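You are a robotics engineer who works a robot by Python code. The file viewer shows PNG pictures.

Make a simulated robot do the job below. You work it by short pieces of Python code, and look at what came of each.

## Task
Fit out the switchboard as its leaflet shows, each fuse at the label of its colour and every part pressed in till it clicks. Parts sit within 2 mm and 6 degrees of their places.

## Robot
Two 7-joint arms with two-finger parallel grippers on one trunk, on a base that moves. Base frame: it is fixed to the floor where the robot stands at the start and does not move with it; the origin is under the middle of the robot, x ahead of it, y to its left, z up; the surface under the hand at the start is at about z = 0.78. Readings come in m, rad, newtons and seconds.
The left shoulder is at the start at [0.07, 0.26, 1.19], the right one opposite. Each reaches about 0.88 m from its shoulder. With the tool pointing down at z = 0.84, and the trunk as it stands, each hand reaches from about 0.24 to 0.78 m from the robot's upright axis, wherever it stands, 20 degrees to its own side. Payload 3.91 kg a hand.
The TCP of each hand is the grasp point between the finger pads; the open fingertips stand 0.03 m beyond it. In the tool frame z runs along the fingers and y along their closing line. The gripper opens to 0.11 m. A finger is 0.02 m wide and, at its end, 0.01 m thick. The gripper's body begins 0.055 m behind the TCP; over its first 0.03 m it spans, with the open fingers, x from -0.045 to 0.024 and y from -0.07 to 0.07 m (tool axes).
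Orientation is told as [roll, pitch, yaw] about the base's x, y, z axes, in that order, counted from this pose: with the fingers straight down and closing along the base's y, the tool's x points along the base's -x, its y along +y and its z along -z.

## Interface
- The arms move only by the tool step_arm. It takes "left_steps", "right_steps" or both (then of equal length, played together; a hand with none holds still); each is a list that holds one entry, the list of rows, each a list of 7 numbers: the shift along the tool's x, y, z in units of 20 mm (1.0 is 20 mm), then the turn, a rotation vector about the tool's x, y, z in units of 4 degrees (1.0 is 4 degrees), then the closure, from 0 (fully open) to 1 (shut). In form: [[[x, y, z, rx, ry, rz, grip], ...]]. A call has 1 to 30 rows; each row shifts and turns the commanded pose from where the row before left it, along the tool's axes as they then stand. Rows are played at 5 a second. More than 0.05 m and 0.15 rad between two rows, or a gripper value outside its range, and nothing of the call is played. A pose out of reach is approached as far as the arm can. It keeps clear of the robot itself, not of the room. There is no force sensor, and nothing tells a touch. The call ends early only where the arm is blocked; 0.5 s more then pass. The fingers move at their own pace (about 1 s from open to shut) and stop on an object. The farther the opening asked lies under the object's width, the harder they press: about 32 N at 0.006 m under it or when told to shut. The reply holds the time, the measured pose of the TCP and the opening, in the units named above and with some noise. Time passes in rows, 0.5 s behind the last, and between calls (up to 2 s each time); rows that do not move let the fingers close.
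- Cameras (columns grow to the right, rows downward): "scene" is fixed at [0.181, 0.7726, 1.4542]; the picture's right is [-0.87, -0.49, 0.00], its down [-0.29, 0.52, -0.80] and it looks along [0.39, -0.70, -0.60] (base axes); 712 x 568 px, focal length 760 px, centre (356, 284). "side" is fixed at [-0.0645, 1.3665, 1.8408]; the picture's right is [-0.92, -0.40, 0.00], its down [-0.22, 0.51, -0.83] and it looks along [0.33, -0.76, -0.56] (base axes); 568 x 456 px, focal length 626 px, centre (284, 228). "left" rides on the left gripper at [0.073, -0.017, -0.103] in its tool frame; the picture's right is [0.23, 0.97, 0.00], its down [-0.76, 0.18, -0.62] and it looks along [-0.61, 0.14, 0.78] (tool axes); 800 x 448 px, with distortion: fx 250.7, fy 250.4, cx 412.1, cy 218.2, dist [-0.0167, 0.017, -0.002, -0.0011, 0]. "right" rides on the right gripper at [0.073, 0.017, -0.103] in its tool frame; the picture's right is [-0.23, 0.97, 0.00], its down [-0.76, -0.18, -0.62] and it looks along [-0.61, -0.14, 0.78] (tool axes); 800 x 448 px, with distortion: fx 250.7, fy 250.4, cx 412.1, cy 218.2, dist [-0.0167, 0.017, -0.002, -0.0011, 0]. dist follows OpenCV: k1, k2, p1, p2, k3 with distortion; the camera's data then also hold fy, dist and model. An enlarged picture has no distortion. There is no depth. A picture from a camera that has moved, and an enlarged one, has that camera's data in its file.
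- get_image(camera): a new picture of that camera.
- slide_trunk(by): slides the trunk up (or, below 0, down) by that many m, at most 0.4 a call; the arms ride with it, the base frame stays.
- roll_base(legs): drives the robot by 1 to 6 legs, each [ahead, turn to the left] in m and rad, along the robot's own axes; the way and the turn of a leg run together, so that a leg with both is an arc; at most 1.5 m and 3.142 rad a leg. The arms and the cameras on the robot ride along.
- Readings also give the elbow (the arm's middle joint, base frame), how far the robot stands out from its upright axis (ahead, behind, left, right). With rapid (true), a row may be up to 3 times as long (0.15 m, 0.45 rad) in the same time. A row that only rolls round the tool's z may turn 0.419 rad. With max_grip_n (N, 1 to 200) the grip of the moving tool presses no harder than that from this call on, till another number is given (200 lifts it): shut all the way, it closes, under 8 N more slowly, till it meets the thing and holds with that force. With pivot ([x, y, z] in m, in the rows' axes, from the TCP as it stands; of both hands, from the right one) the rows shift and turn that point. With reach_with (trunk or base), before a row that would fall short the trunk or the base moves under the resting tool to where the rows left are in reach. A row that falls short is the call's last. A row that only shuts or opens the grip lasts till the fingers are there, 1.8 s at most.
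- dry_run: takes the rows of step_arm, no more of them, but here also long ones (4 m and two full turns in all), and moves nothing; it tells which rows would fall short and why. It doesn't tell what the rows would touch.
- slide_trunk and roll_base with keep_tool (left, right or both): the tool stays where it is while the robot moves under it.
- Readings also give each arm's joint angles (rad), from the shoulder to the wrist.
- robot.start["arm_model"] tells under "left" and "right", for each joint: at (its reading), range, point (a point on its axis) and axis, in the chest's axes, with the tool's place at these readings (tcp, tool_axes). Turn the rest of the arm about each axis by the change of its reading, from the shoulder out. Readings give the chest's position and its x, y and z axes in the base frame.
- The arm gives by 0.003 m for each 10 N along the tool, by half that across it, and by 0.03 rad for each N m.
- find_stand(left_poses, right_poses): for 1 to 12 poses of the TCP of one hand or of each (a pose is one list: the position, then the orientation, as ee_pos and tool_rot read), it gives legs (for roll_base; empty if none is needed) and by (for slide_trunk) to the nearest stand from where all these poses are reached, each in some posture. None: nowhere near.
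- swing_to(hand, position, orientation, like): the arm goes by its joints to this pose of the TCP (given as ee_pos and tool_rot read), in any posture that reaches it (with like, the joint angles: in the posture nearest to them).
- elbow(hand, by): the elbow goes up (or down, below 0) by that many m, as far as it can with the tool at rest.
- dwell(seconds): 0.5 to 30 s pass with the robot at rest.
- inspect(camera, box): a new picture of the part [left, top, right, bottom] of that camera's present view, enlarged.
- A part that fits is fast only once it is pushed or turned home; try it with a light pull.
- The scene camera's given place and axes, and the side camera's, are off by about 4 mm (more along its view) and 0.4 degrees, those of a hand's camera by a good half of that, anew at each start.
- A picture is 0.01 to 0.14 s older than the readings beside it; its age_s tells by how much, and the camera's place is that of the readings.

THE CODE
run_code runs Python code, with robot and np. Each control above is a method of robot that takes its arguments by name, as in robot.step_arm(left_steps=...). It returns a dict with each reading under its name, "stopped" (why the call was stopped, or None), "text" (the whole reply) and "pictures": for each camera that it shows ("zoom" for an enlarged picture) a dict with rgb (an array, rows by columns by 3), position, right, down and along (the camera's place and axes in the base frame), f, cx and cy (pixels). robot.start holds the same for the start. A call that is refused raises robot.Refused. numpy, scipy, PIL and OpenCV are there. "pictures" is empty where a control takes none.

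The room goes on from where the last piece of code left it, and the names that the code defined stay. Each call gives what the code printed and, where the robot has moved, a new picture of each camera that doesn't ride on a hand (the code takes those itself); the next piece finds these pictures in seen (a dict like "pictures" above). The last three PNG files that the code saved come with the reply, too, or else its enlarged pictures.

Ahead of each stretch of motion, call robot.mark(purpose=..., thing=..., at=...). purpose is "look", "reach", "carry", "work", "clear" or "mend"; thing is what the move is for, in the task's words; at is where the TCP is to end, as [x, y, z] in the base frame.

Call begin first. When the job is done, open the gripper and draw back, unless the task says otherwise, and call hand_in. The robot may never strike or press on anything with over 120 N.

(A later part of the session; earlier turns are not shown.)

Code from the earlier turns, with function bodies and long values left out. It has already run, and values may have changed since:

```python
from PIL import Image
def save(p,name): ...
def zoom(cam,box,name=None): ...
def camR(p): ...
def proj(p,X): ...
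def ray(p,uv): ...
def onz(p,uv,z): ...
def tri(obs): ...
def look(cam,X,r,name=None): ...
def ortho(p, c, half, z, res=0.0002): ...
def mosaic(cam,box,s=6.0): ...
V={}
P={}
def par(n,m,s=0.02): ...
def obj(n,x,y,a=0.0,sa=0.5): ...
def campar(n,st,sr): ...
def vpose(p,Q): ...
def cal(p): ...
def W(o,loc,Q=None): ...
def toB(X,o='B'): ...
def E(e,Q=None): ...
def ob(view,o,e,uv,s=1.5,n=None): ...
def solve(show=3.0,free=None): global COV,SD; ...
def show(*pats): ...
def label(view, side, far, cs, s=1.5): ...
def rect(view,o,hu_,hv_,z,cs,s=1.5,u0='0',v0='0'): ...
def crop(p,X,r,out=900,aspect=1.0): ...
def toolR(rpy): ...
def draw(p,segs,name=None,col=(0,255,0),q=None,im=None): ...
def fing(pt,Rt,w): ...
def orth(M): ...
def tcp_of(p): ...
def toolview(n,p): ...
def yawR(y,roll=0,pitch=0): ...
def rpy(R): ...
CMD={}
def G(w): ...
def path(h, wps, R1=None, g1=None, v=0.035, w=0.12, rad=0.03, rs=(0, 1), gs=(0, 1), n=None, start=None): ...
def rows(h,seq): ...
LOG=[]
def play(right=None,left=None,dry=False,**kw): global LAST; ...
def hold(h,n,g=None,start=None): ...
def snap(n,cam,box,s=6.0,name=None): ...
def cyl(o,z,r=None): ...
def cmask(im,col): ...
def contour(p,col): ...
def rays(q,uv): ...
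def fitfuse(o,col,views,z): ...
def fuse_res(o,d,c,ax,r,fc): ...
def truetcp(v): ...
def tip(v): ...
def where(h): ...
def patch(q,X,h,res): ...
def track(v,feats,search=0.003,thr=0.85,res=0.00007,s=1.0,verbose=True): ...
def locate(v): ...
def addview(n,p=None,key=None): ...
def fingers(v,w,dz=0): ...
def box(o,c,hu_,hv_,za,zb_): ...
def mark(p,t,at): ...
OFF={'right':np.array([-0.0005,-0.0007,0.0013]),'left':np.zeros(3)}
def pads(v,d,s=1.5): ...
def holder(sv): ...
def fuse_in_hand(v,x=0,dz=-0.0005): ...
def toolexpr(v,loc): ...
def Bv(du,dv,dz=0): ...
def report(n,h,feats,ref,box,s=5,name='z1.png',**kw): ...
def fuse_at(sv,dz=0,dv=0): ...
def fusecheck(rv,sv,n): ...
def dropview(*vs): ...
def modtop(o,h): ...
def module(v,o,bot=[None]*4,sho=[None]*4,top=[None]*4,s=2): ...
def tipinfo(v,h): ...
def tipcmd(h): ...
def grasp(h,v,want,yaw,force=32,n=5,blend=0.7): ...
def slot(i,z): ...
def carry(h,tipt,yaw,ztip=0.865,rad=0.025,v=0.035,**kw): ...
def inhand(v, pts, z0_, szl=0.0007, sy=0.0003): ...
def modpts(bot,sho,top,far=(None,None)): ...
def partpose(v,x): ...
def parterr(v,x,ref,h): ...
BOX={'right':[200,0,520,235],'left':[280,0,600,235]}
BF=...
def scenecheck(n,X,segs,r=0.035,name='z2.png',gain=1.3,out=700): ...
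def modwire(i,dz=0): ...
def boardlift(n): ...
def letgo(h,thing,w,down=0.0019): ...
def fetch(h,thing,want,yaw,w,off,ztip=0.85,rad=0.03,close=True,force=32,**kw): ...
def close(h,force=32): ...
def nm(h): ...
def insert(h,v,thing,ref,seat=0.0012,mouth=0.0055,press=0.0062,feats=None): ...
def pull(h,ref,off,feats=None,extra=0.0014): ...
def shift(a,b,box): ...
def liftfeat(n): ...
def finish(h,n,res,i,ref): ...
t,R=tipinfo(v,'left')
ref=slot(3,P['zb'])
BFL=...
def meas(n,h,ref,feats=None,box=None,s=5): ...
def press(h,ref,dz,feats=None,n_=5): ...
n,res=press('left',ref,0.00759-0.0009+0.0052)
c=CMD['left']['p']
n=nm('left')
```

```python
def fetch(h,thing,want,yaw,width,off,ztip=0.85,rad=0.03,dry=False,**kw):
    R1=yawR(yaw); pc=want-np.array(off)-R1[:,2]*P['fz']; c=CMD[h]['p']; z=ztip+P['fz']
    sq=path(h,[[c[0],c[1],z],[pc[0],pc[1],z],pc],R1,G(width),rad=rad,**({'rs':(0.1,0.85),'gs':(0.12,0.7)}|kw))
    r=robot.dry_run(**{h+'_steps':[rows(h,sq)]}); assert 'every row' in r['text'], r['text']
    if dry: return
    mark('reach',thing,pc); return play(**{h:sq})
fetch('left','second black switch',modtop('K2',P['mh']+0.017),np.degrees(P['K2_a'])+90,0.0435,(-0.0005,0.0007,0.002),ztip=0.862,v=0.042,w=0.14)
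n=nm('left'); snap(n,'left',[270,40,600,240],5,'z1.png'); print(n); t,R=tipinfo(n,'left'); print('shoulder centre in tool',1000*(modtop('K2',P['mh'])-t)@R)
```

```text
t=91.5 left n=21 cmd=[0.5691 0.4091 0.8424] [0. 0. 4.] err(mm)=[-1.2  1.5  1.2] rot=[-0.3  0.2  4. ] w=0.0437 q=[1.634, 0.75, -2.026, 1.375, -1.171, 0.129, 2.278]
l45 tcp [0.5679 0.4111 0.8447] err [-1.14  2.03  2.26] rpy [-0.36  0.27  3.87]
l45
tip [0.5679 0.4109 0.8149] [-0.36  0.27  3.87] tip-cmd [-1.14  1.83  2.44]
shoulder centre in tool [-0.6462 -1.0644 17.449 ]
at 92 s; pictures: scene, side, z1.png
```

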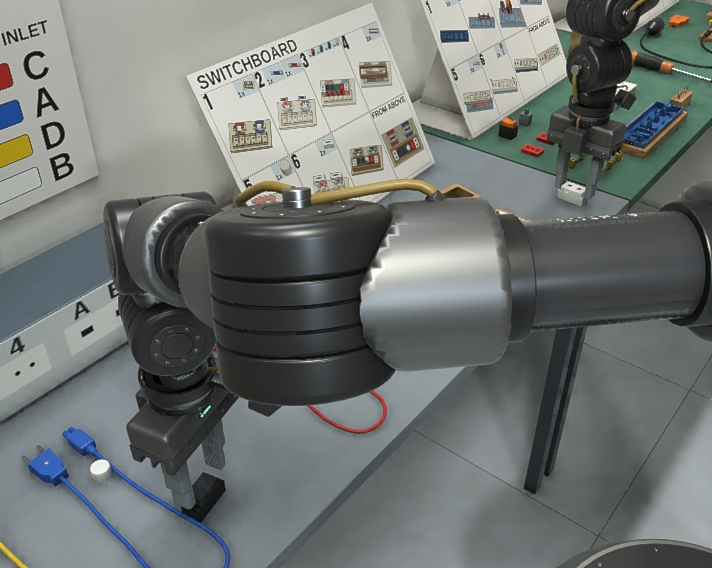

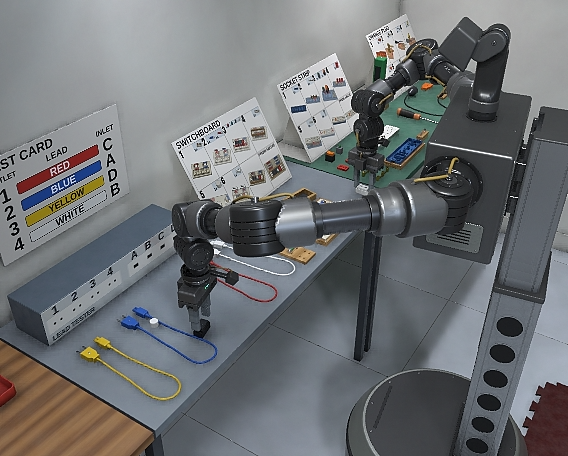

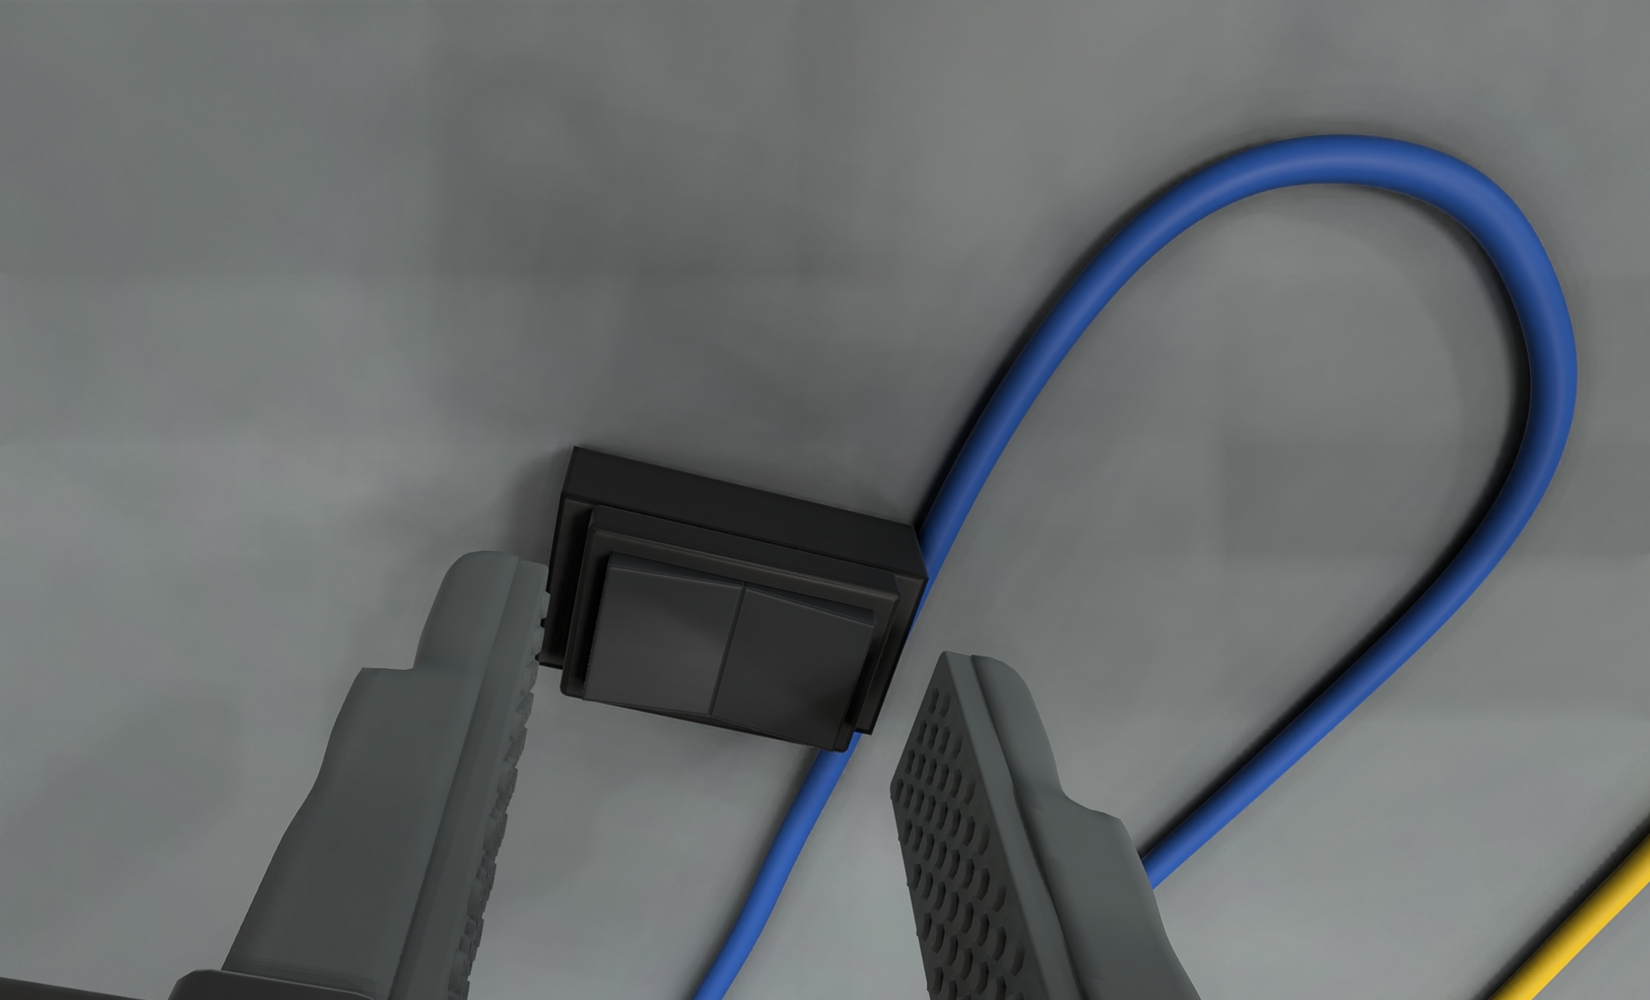

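```python
v='l45'
module(v,'K2',[None,(574,446),(914,526),None],[None,(560,492),(930,577),(872,735)],[(560,694),(591,526),(901,594),(847,753)])
solve(4); show('z0','K2_.','l45_t.'); t,R=tipinfo(v,'left'); print('shoulder centre in tool',1000*(modtop('K2',P['mh'])-t)@R)
OFF['left']=np.array([-0.0008,0.001,0.0012])
r=grasp('left',v,modtop('K2',P['mh']+0.0022),np.degrees(P['K2_a'])+90,n=4,blend=0.8)
assert 0.035<r['left_grip_width']<0.040
ref=slot(4,P['zb']); h='left'; c=CMD[h]['p']; R1=yawR(np.degrees(P['B_a'])-90); OFF['left']=np.array([-0.001,0.001,0.0015]); tgt=slot(4,P['zt']+0.005+0.0186)-OFF[h]+[0,0,P['fz']]; z=0.872+P['fz']
sq=path(h,[[c[0],c[1],z],[tgt[0],tgt[1],z],tgt],R1,rad=0.022,v=0.04,w=0.14,rs=(0.1,0.86))
r=robot.dry_run(left_steps=[rows('left',sq)]); print(r['text'],len(sq)); print([(1000*(toB(s['p'])-toB(ref)-[0,0,P['fz']+0.0186])).round(0) for s in sq[-6:]])
```

```text
{'l1': 1.3, 'l1_t': 2.0, 'l40': 2.1, 'l45': 1.5, 'left0': 1.7, 'lfA_t': 1.8, 'lfB_t': 2.1, 'r1': 2.4, 'r12': 0.3, 'r13': 0.5, 'r14': 0.5, 'r16': 1.9, 'r17': 0.5, 'r18': 1.8, 'r19': 0.2, 'r1_t': 1.3, 'r2': 4.9, 'r21': 1.6, 'r21_t': 2.2, 'r22': 0.2, 'r23': 0.8, 'r28': 1.4, 'r29': 0.9, 'r3': 1.9, 'r35': 0.7, 'r3_t': 1.7, 'r4': 0.2, 'r4_t': 1.3, 'r5': 0.6, 'r6': 0.3, 'r7': 1.8, 'r7_t': 0.9, 'r8': 0.5, 'r_h': 6.0, 'rfA_t': 1.4, 'rfB_t': 2.2, 'right0': 1.3, 's3c': 4.2, 's7c': 2.0, 'sc_h': 5.7, 'scene0': 2.8, 'scene0b': 2.2, 'side0': 1.4}
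z0=780.86(0.42); K2_x=568.42(0.38); K2_y=410.04(0.40); K2_a=-86.14(0.22); l45_t0=0.22(0.40); l45_t1=-0.51(0.40); l45_t2=-0.83(0.45)
tip [0.5682 0.4103 0.814 ] [-0.37  0.27  3.87] tip-cmd [-0.92  1.24  1.55]
shoulder centre in tool [-0.3118 -0.1877 16.4616]
t=93.3 left n=6 cmd=[0.5693 0.4088 0.8282] [0.  0.  3.9] err(mm)=[-0.2  1.4  0.8] rot=[-0.4  0.2  3.9] w=0.0368 q=[1.602, 0.74, -2.026, 1.349, -1.148, 0.122, 2.267]
every row is in reach 21
[array([ 6., 83., 53.]), array([ 4., 47., 53.]), array([ 2., 15., 53.]), array([ 1., -1., 35.]), array([ 1., -1., 19.]), array([ 1., -1., 13.])]
at 93 s; pictures: scene, side
```

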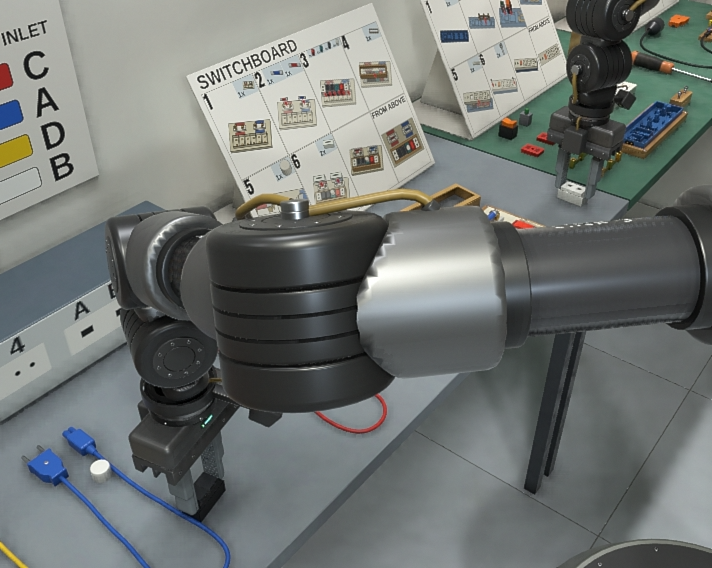

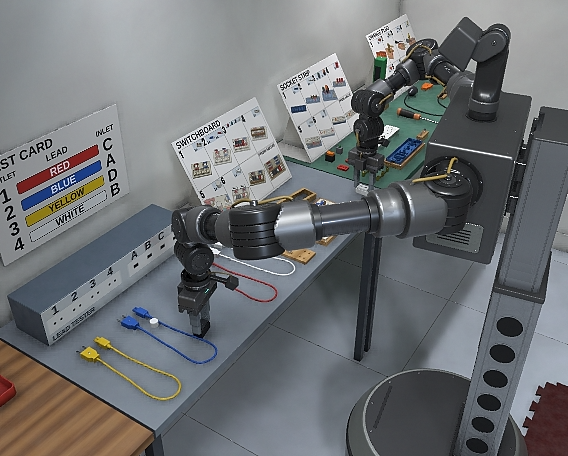

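```python
sq=path(h,[[c[0],c[1],z],[tgt[0],tgt[1],z],tgt+[0,0,0.019]],R1,rad=0.022,v=0.04,w=0.14,rs=(0.1,0.88)); sq+=path(h,[tgt],n=3,start=sq[-1]); print(len(sq))
mark('carry','second black switch',ref+[0,0,0.048]); play(left=sq)
n=nm(h); snap(n,h,BOX[h],5,'z1.png'); track(n,BFL); locate(n); tipinfo(n,h); print(n)
```

```text
24
t=98.5 left n=24 cmd=[ 0.4521 -0.1234  0.862 ] [  0.    0.  -99.2] err(mm)=[-1.8  3.4  5.1] rot=[  0.1  -0.6 -99.1] w=0.0368 q=[1.698, -0.356, -1.99, 1.339, -1.131, 0.216, 1.562]
l46 tcp [ 0.4489 -0.1193  0.8671] err [-3.2   4.05  5.09] rpy [  0.12  -0.59 -99.01]
l46 tracked 11 of 17 shift [-2.19  0.92  0.  ] sd [0.15 0.12 0.  ]
l46 pose fix [ 2.25 -0.91 -0.35 -0.46 -0.07 -2.56] rms 0.4
tip [ 0.4511 -0.1207  0.8369] [  0.13  -0.61 -99.15] tip-cmd [-1.04  2.71  4.86]
l46
at 99 s; pictures: scene, side, z1.png
```

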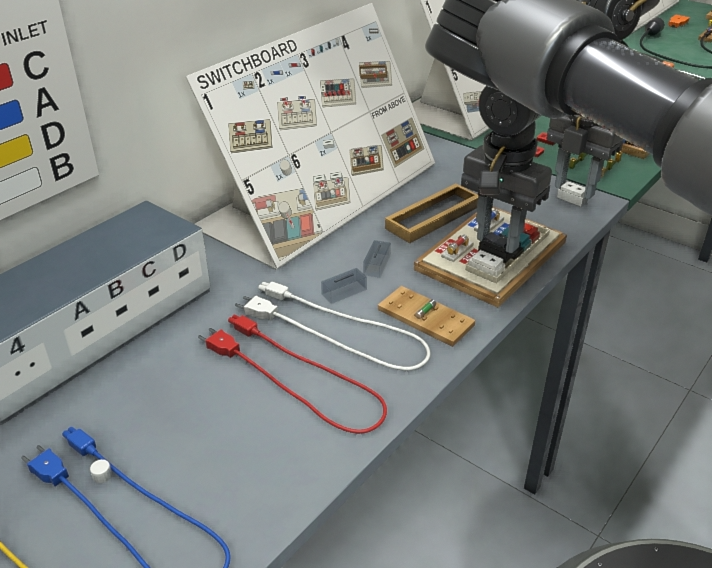

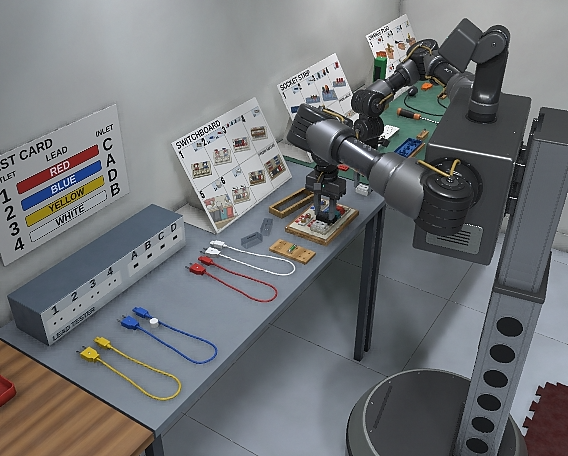

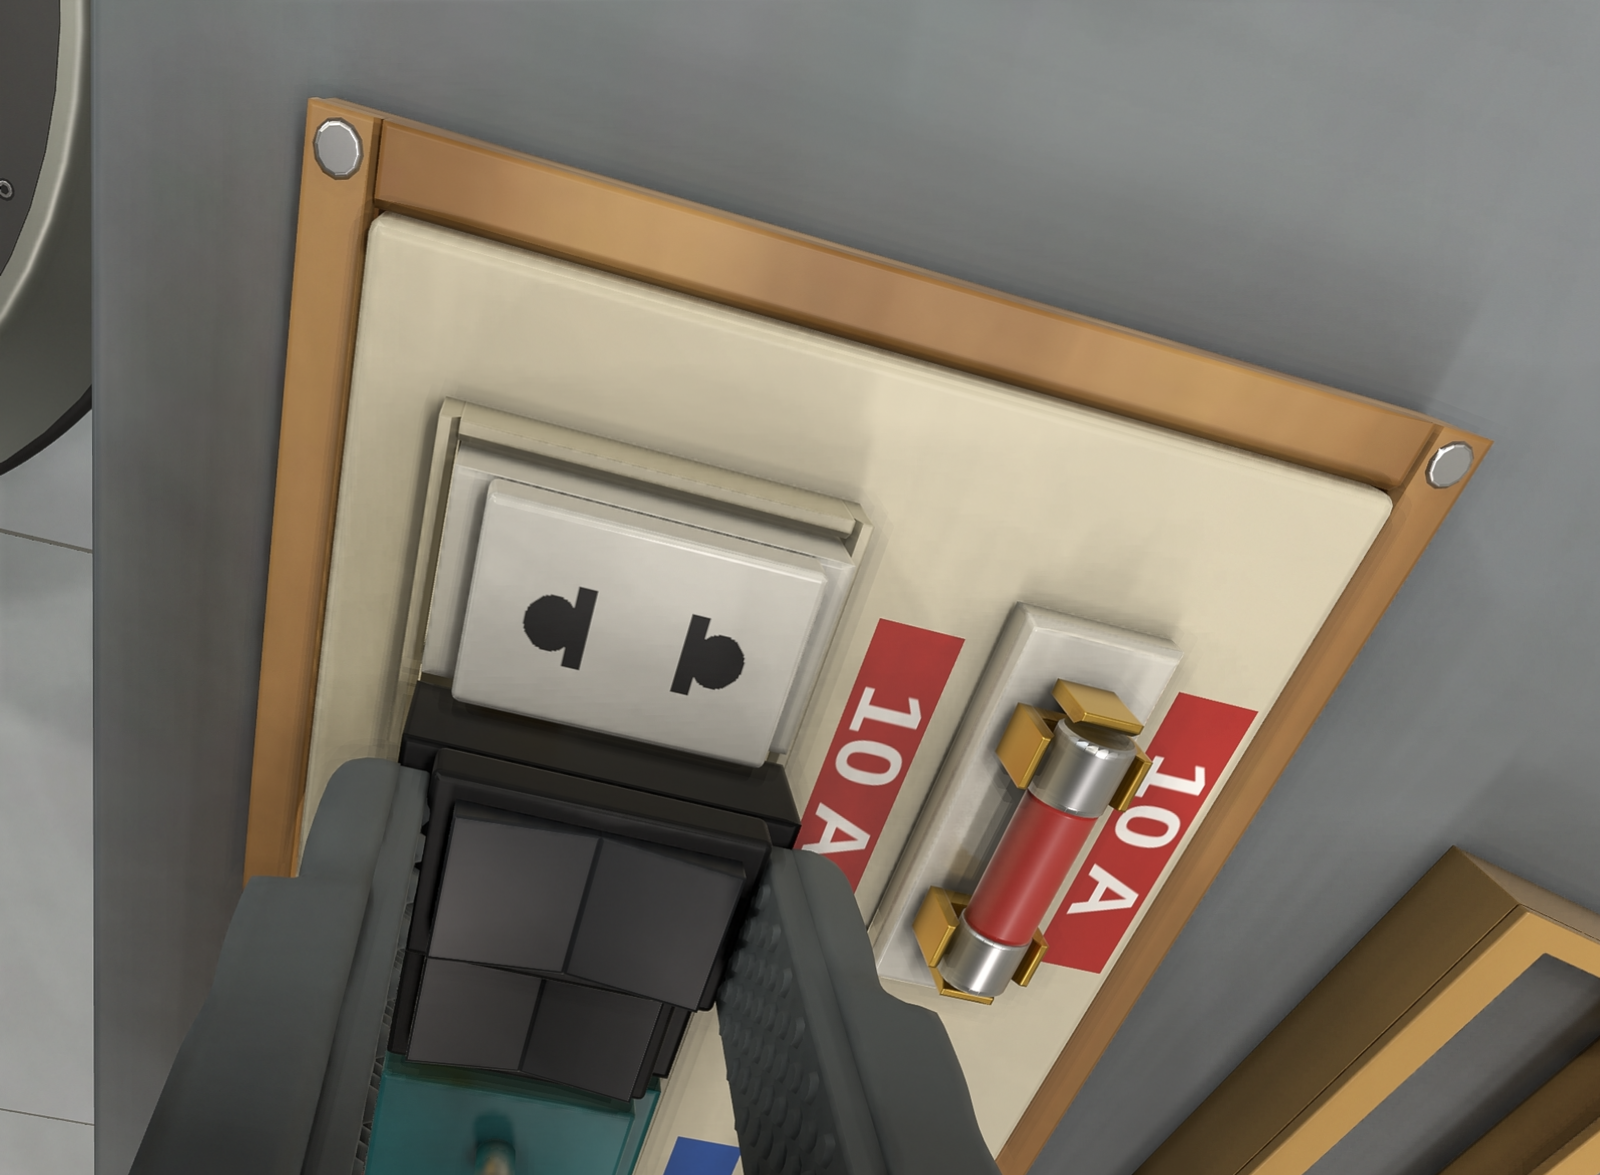

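```python
v='l46'
IH=inhand(v,modpts([(416,680),(783,766)],[(400,735),(801,826)],[(432,771),(773,851)],[None,(713,1010)]),P['fz']+0.0187)
parterr(v,IH,ref,'left')
print('screws seen vs model',proj(cal(v),W('B',E('su0-su,sv,zs')))-(338,148),proj(cal(v),W('B',E('su0+su,sv,zs')))-(1450,465))
scenecheck('s46',ref+[0,0,0.018],modwire(4),name='z1.png',out=600); boardlift('s46')
```

```text
in hand: xyz [ 0.95  0.05 47.64] rot deg [-0.42 -0.1   0.12] rms px 1.8
part-place (u,v,z mm) [-0.23  2.45 18.97] rpy [ 0.55 -0.71 -0.07]
screws seen vs model [[-3.6564 -2.2382]] [[-3.766  -2.8497]]
panel rise (mm): [('hu-lo,hv+0.012,zb', -0.4), ('hu-lo,-hv,zb', -0.3), ('-tu,tv,zb+0.004', -0.5), ('tu,tv,zb+0.004', -0.3)]
at 99 s; pictures: z1.png
```

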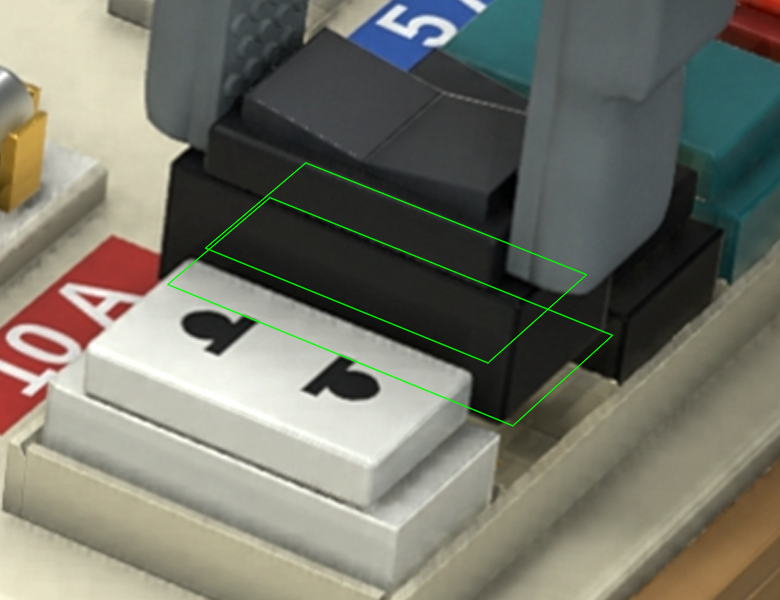

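```python
h='left'
e,a=parterr('l46',IH,ref,h); c=CMD[h]['p']; d=Bv(-0.9*e[0],-0.9*e[1],0.0062-e[2]); mark('work','second black switch',c+d-[0,0,0.005])
play(left=path(h,[c+d*[1,1,0.2],c+d],n=5)); n=nm(h); e,off=meas(n,h,ref); off_free=off.copy(); res=None
if e[2]<0.0085 and np.hypot(e[0],e[1])<0.0012:
    n,res=press(h,ref,e[2]-0.0015+0.006)
im=draw(crop(n,ref+[0,0,0.015],0.03,450,1.5),modwire(4,0.0008)); a=scenecheck('s'+n,ref+[0,0,0.012],modwire(4,0.0008),name=None,out=450); boardlift('s'+n)
Image.fromarray(np.hstack([im,a])).save('z1.png')
```

```text
part-place (u,v,z mm) [-0.23  2.45 18.97] rpy [ 0.55 -0.71 -0.07]
t=99.9 left n=5 cmd=[ 0.452  -0.1256  0.8492] [  0.    0.  -99.2] err(mm)=[-2.4  2.4  6.5] rot=[  0.2  -0.5 -99.4] w=0.0368 q=[1.674, -0.37, -2.007, 1.312, -1.122, 0.208, 1.546]
l47 tcp [ 0.4502 -0.1229  0.8555] err [-1.77  2.73  6.28] rpy [  0.22  -0.51 -99.39]
l47 tracked 11 of 17 shift [-0.77 -0.25  0.  ] sd [0.09 0.09 0.  ]
l47 pose fix [ 0.79  0.28 -0.16 -0.23 -0.05 -1.7 ] rms 0.37
  tip-cmd [-1.03  2.62  6.24]
part-place (u,v,z mm) [0.04 0.18 7.59] rpy [ 0.64 -0.62 -0.41]
t=101.0 left n=5 cmd=[ 0.452  -0.1256  0.8371] [  0.    0.  -99.2] err(mm)=[-1.3  1.8 12.7] rot=[  0.2  -0.3 -99.5] w=0.0368 q=[1.66, -0.377, -2.018, 1.295, -1.121, 0.204, 1.536]
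l48 tcp [ 0.4498 -0.1217  0.8491] err [-2.14  3.94 11.97] rpy [  0.26  -0.27 -99.48]
l48 tracked 10 of 17 shift [-1.13  1.24  0.  ] sd [0.07 0.1  0.  ]
l48 pose fix [ 1.14 -1.19 -0.11 -0.5   0.04 -1.61] rms 0.41
  tip-cmd [-1.01  2.48 11.98]
part-place (u,v,z mm) [0.09 0.11 1.24] rpy [ 0.68 -0.39 -0.49]
panel rise (mm): [('hu-lo,hv+0.012,zb', -0.4), ('hu-lo,-hv,zb', -0.4), ('-tu,tv,zb+0.004', -0.5), ('tu,tv,zb+0.004', -0.3)]
at 101 s; pictures: scene, side, z1.png
```

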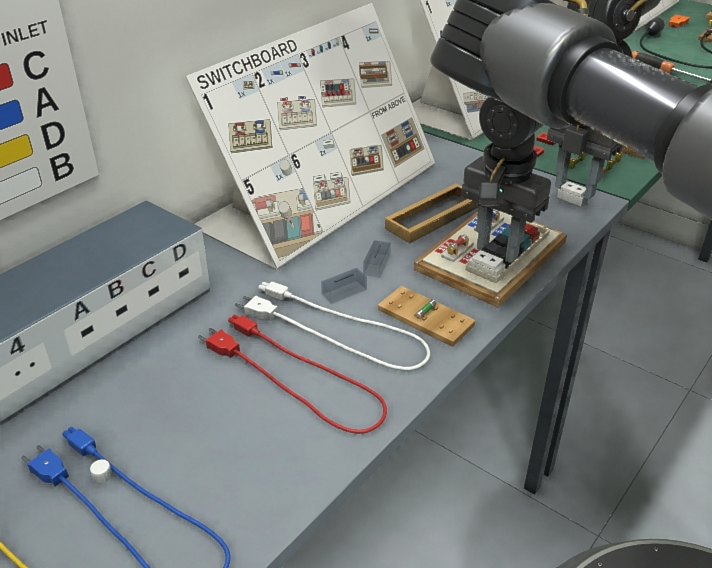

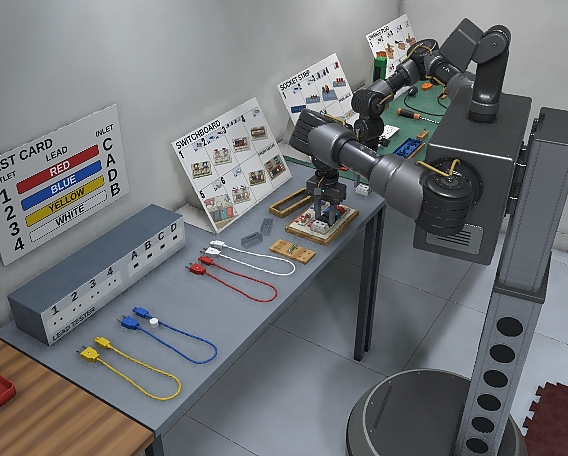

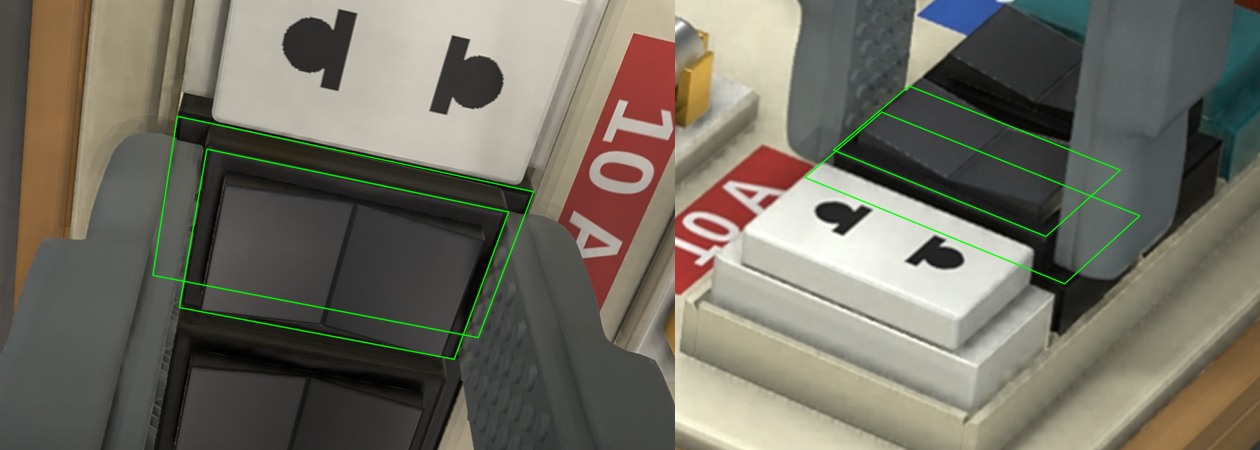

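```python
c=CMD[h]['p']; play(left=path(h,[c+[0,0,0.01198-0.0049+0.0012]],n=3)); n=nm(h); e,off=meas(n,h,ref)
scenecheck('s'+n,ref+[0,0,0.012],modwire(4,0.0008),name='z1.png',out=450); boardlift('s'+n); dropview(n,'l47','l48')
kp=tri([(cal('scene0b'),(479,762)),(cal('left0'),(1432,680))]); print('knob top',kp, kp[0][2]-P['z0'])
```

```text
t=101.8 left n=3 cmd=[ 0.452  -0.1256  0.8454] [  0.    0.  -99.2] err(mm)=[-1.1  1.7  4.4] rot=[  0.1  -0.4 -99.6] w=0.0368 q=[1.662, -0.374, -2.014, 1.3, -1.122, 0.206, 1.538]
l49 tcp [ 0.4494 -0.1215  0.8497] err [-2.53  4.09  4.32] rpy [  0.06  -0.34 -99.41]
l49 tracked 10 of 17 shift [-1.5   1.16  0.  ] sd [0.25 0.11 0.  ]
l49 pose fix [ 1.7  -1.31 -0.74 -0.49  0.17 -2.67] rms 0.45
  tip-cmd [-0.94  2.48  3.69]
part-place (u,v,z mm) [0.09 0.11 1.23] rpy [ 0.47 -0.46 -0.49]
panel rise (mm): [('hu-lo,hv+0.012,zb', -0.3), ('hu-lo,-hv,zb', -0.3), ('-tu,tv,zb+0.004', -0.4), ('tu,tv,zb+0.004', -0.3)]
knob top (array([0.6892, 0.4362, 0.7936]), [np.float64(0.51), np.float64(0.51)]) 0.012782042230132795
at 102 s; pictures: scene, side, z1.png
```

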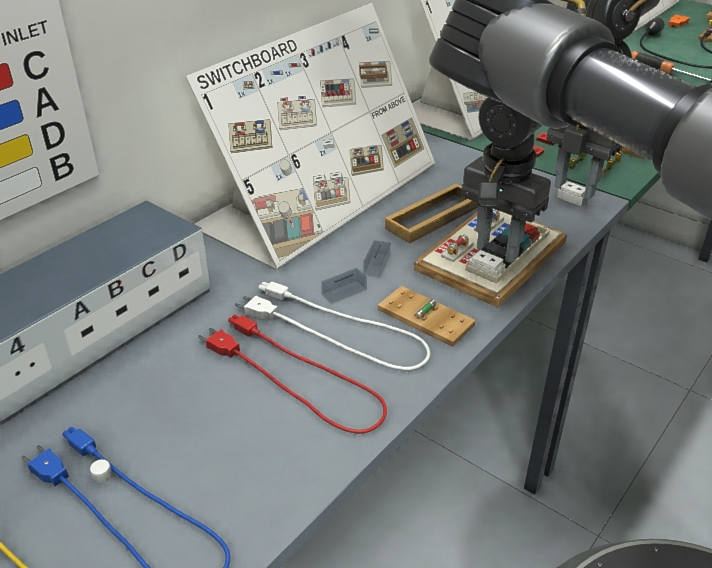

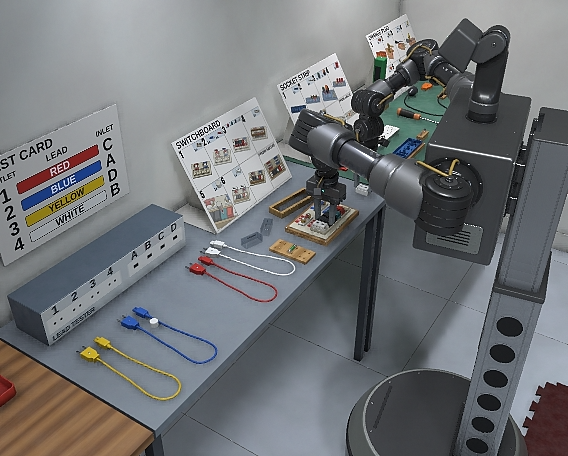

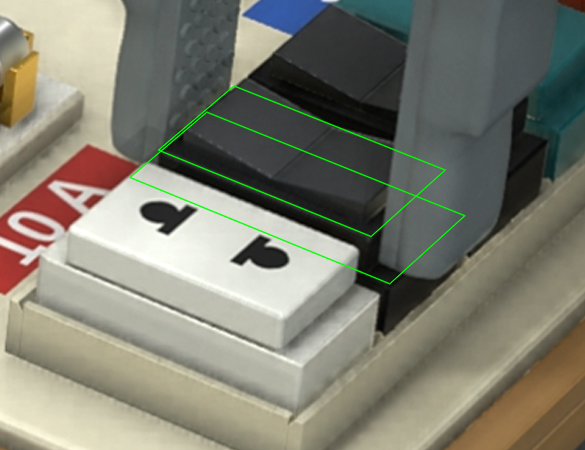

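```python
c=CMD[h]['p']; play(left=path(h,[c+[0,0,0.0013]],n=1)); n=nm(h); e,off=meas(n,h,ref)
scenecheck('s'+n,ref+[0,0,0.012],modwire(4,0.0008),name='z1.png',out=450); boardlift('s'+n); dropview(n)
```

```text
t=102.2 left n=1 cmd=[ 0.452  -0.1256  0.8467] [  0.    0.  -99.2] err(mm)=[-2.5  2.5  3.7] rot=[  0.3  -0.6 -99.5] w=0.0368 q=[1.663, -0.37, -2.011, 1.309, -1.121, 0.199, 1.541]
l50 tcp [ 0.4504 -0.1211  0.8506] err [-1.53  4.48  3.88] rpy [  0.18  -0.43 -99.48]
l50 tracked 9 of 17 shift [-0.13  1.06  0.  ] sd [0.55 0.1  0.  ]
l50 pose fix [ 0.72 -1.69 -2.02 -0.56  0.75 -1.69] rms 0.73
  tip-cmd [-0.88  2.44  1.98]
part-place (u,v,z mm) [0.18 0.04 0.81] rpy [ 0.56 -0.56 -0.5 ]
panel rise (mm): [('hu-lo,hv+0.012,zb', 0.4), ('hu-lo,-hv,zb', 0.2), ('-tu,tv,zb+0.004', 0.0), ('tu,tv,zb+0.004', 0.3)]
at 102 s; pictures: scene, side, z1.png
```

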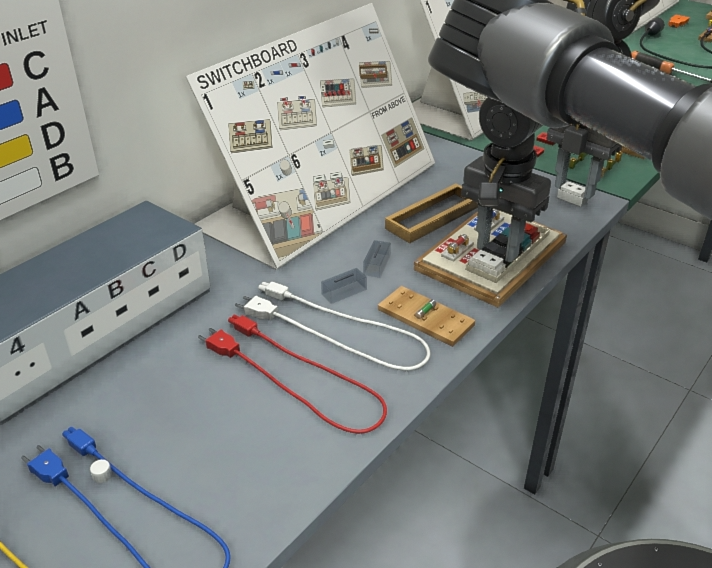

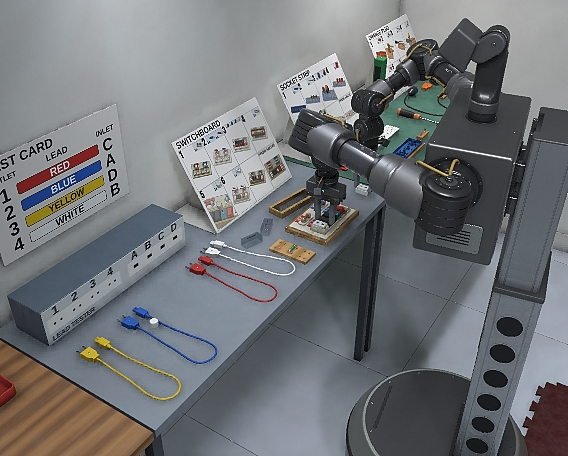

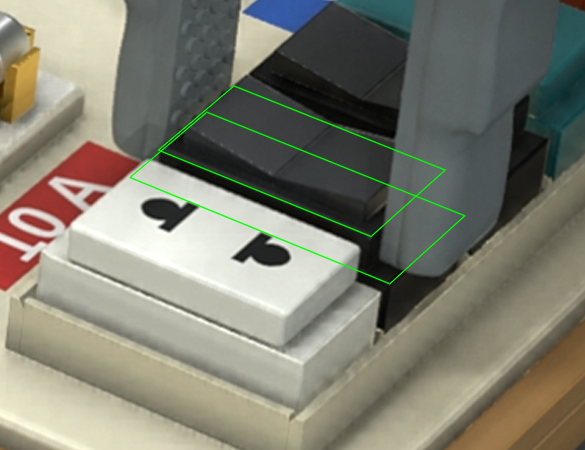

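```python
kb=kp[0]
zk_=look('scene',kb,0.035); zk_['cam']='scene'; V['sk']=zk_; zk_['key']='-'
a=ortho(cal('scene0b'),kb,(0.045,0.045),P['z0']+0.0125,0.00013); b=ortho(cal('left0'),kb,(0.045,0.045),P['z0']+0.003,0.00013); c_=ortho(cal('scene0b'),kb,(0.045,0.045),P['z0']+0.003,0.00013)
Image.fromarray(np.hstack([a,b,c_])).save('z1.png')
for nm_,a_,b_ in [('cone end',(452,680),(1371,712)),('plug neck',(245,830),(1448,738))]:
    x=tri([(cal('scene0b'),a_),(cal('left0'),b_)]); print(nm_,1000*(x[0]-[kb[0],kb[1],P['z0']]),x[1])
```

```text
cone end [ 25.1221 -15.4563   5.4487] [np.float64(0.3), np.float64(0.3)]
plug neck [29.4923 29.5912  7.9833] [np.float64(0.37), np.float64(0.37)]
at 102 s; pictures: none, as the robot has not moved
```

View /workdir/runs/start0/z1.png

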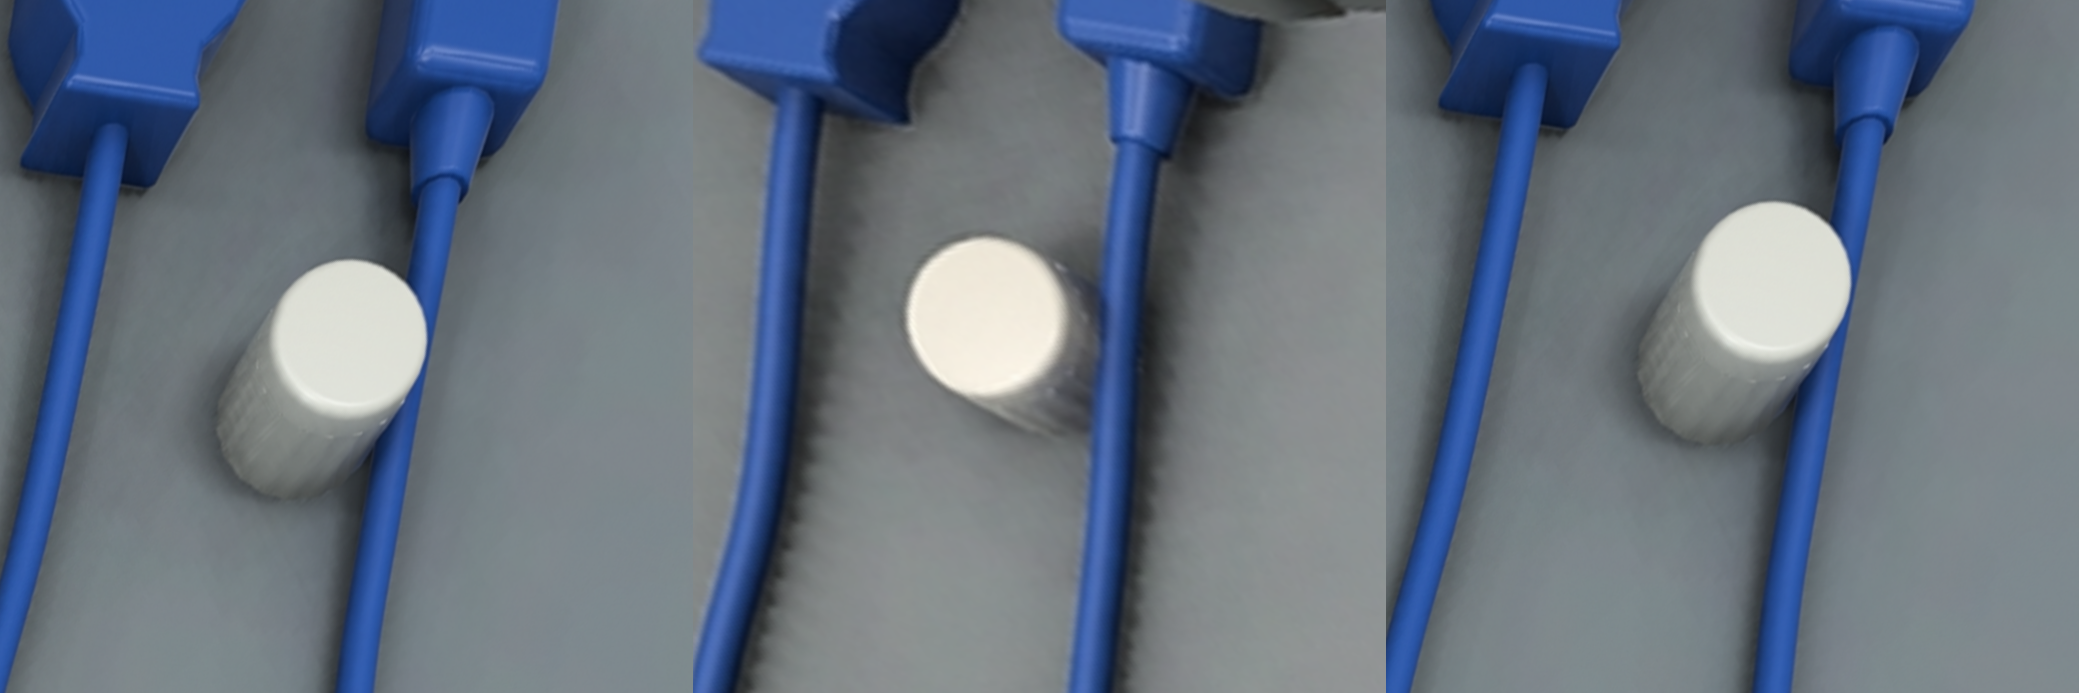

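```python
letgo('left','second black switch',0.0435,down=0.0012)
c=CMD['left']['p']; wp=np.array([0.55,0.107,0.90]); mark('clear','second black switch',wp)
play(left=path('left',[[c[0],c[1],0.895],wp],g1=G(0.03),gs=(0.25,0.9),rad=0.025))
h='right'; n=nm(h); snap(n,h,[260,40,560,235],5,'z1.png'); print(n); t,R=tipinfo(n,h); print('shoulder centre in tool',1000*(modtop('S2',P['mh'])-t)@R)
```

```text
t=103.1 left n=3 cmd=[ 0.452  -0.1256  0.8455] [  0.    0.  -99.2] err(mm)=[-2.1  2.2  5.3] rot=[  0.   -0.5 -99.5] w=0.0439 q=[1.662, -0.374, -2.012, 1.299, -1.122, 0.206, 1.534]
t=105.9 left n=11 cmd=[0.55  0.107 0.9  ] [  0.    0.  -99.2] err(mm)=[-3.   3.6  2.3] rot=[  0.1  -0.5 -99.1] w=0.0297 q=[1.794, 0.194, -2.063, 1.576, -1.11, 0.22, 1.22]
r51 tcp [ 0.4116 -0.3873  0.8289] err [-1.37  1.33  0.1 ] rpy [ 0.09  0.15 77.31]
r51
tip [ 0.4118 -0.3872  0.7989] [ 0.09  0.15 77.31] tip-cmd [-1.19  1.46  0.06]
shoulder centre in tool [ 2.2869 -1.9247  1.362 ]
at 106 s; pictures: scene, side, z1.png
```

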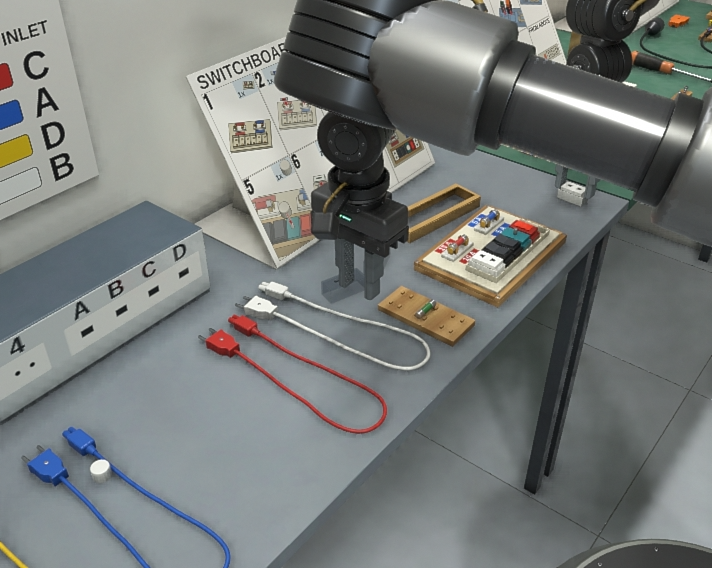

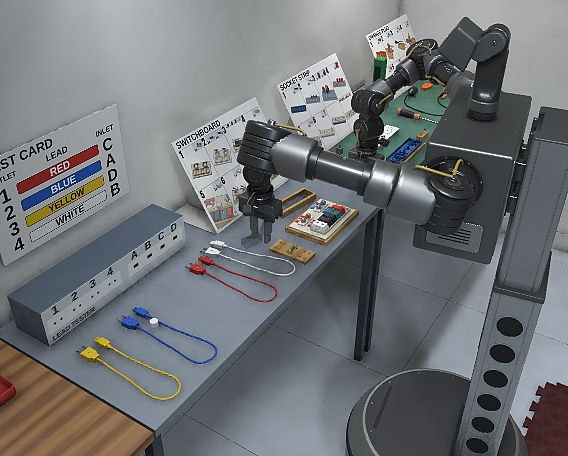

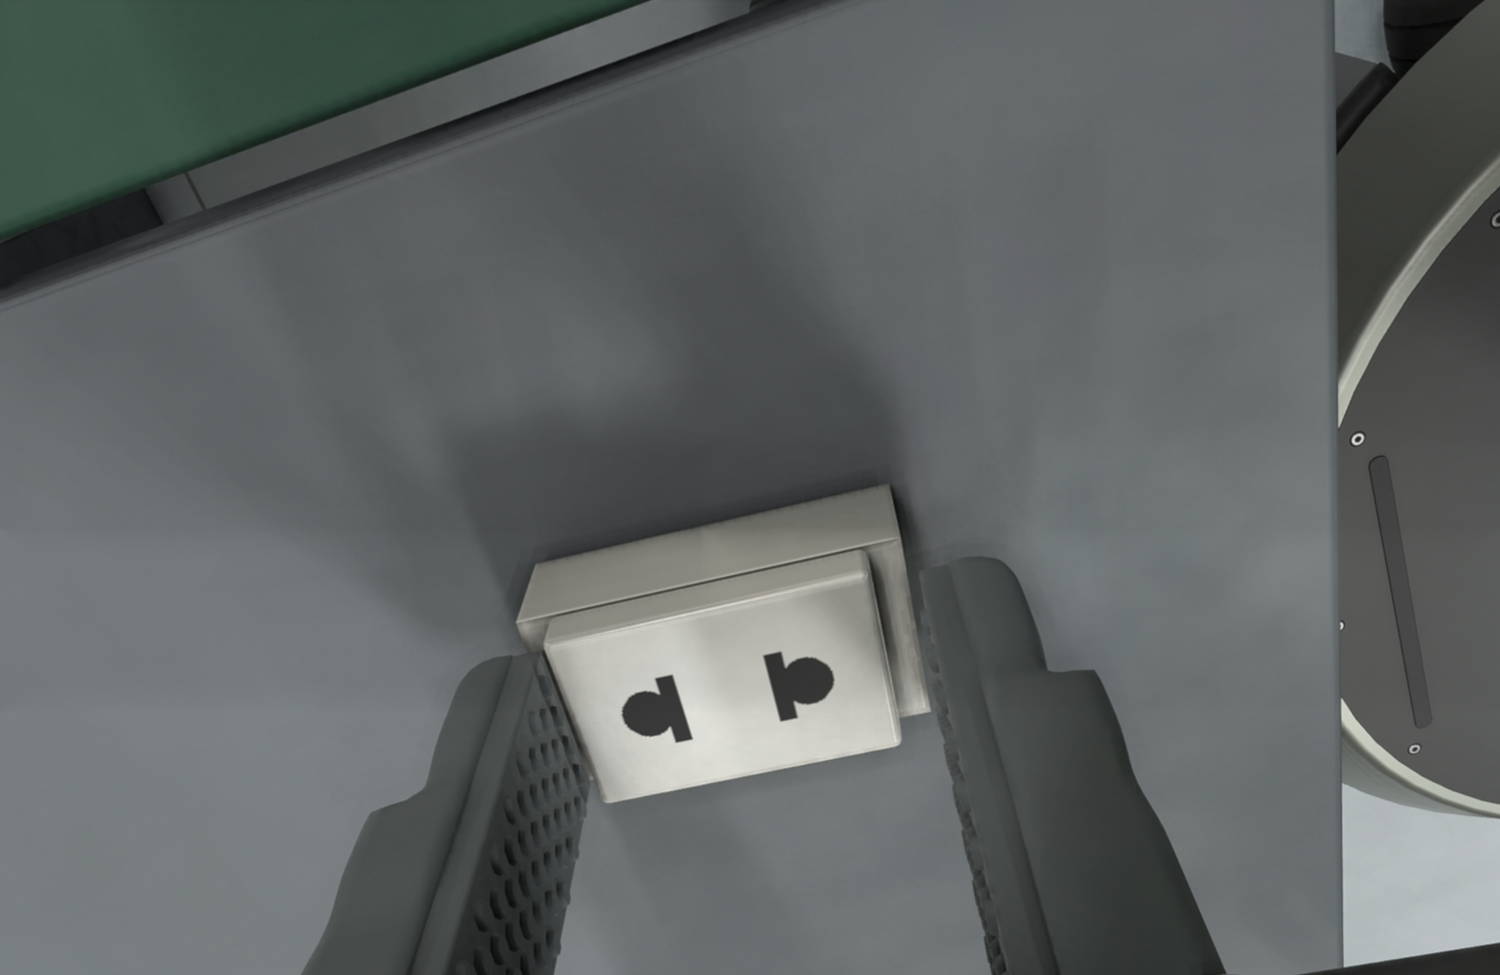

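```python
dropview('r51'); h='right'; c=CMD[h]['p']; mark('reach','second white socket',c)
sq=path(h,[c+CMD[h]['R']@np.array([0.0013,-0.0014,-0.0007])],n=1); sq+=hold(h,1,start=sq[-1])+hold(h,1,g=1.0,start=sq[-1]); r=play(right=sq,max_grip_n=32)
assert 0.035<r['right_grip_width']<0.040
OFF['right']=np.array([-0.0005,-0.001,0.0008]); ref=slot(0,P['zb'])
mark('carry','second white socket',ref+[0,0,0.048])
carry('right',slot(0,P['zt']+0.004+0.0186),np.degrees(P['B_a'])+90,ztip=0.858)
n=nm('right'); snap(n,'right',BOX['right'],5,'z1.png'); track(n,BF); locate(n); tipinfo(n,'right'); print(n)
```

```text
t=107.2 right n=3 cmd=[ 0.4141 -0.3902  0.8295] [ 0.   0.  77.3] err(mm)=[-2.  -0.7  0. ] rot=[ 0.1  0.  77.3] w=0.0369 q=[1.676, 1.004, -2.115, 2.051, -1.136, -0.152, 1.218]
t=109.4 right n=9 cmd=[ 0.4347 -0.2258  0.8617] [ 0.   0.  80.8] err(mm)=[-0.5 -1.2  1.1] rot=[ 0.  -0.3 81. ] w=0.0369 q=[1.679, 0.576, -1.995, 2.11, -1.206, -0.106, 1.651]
r52 tcp [ 0.4321 -0.2258  0.8636] err [-2.61 -0.05  1.92] rpy [ 0.03 -0.18 81.01]
r52 tracked 5 of 31 shift [-1.03  0.79  0.  ] sd [0.08 0.08 0.  ]
r52 pose fix [ 0.99 -0.76  0.04 -0.18 -0.15 -0.29] rms 0.46
tip [ 0.4333 -0.2263  0.8337] [ 0.02 -0.17 80.99] tip-cmd [-1.38 -0.5   1.91]
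r52
at 109 s; pictures: scene, side, z1.png
```

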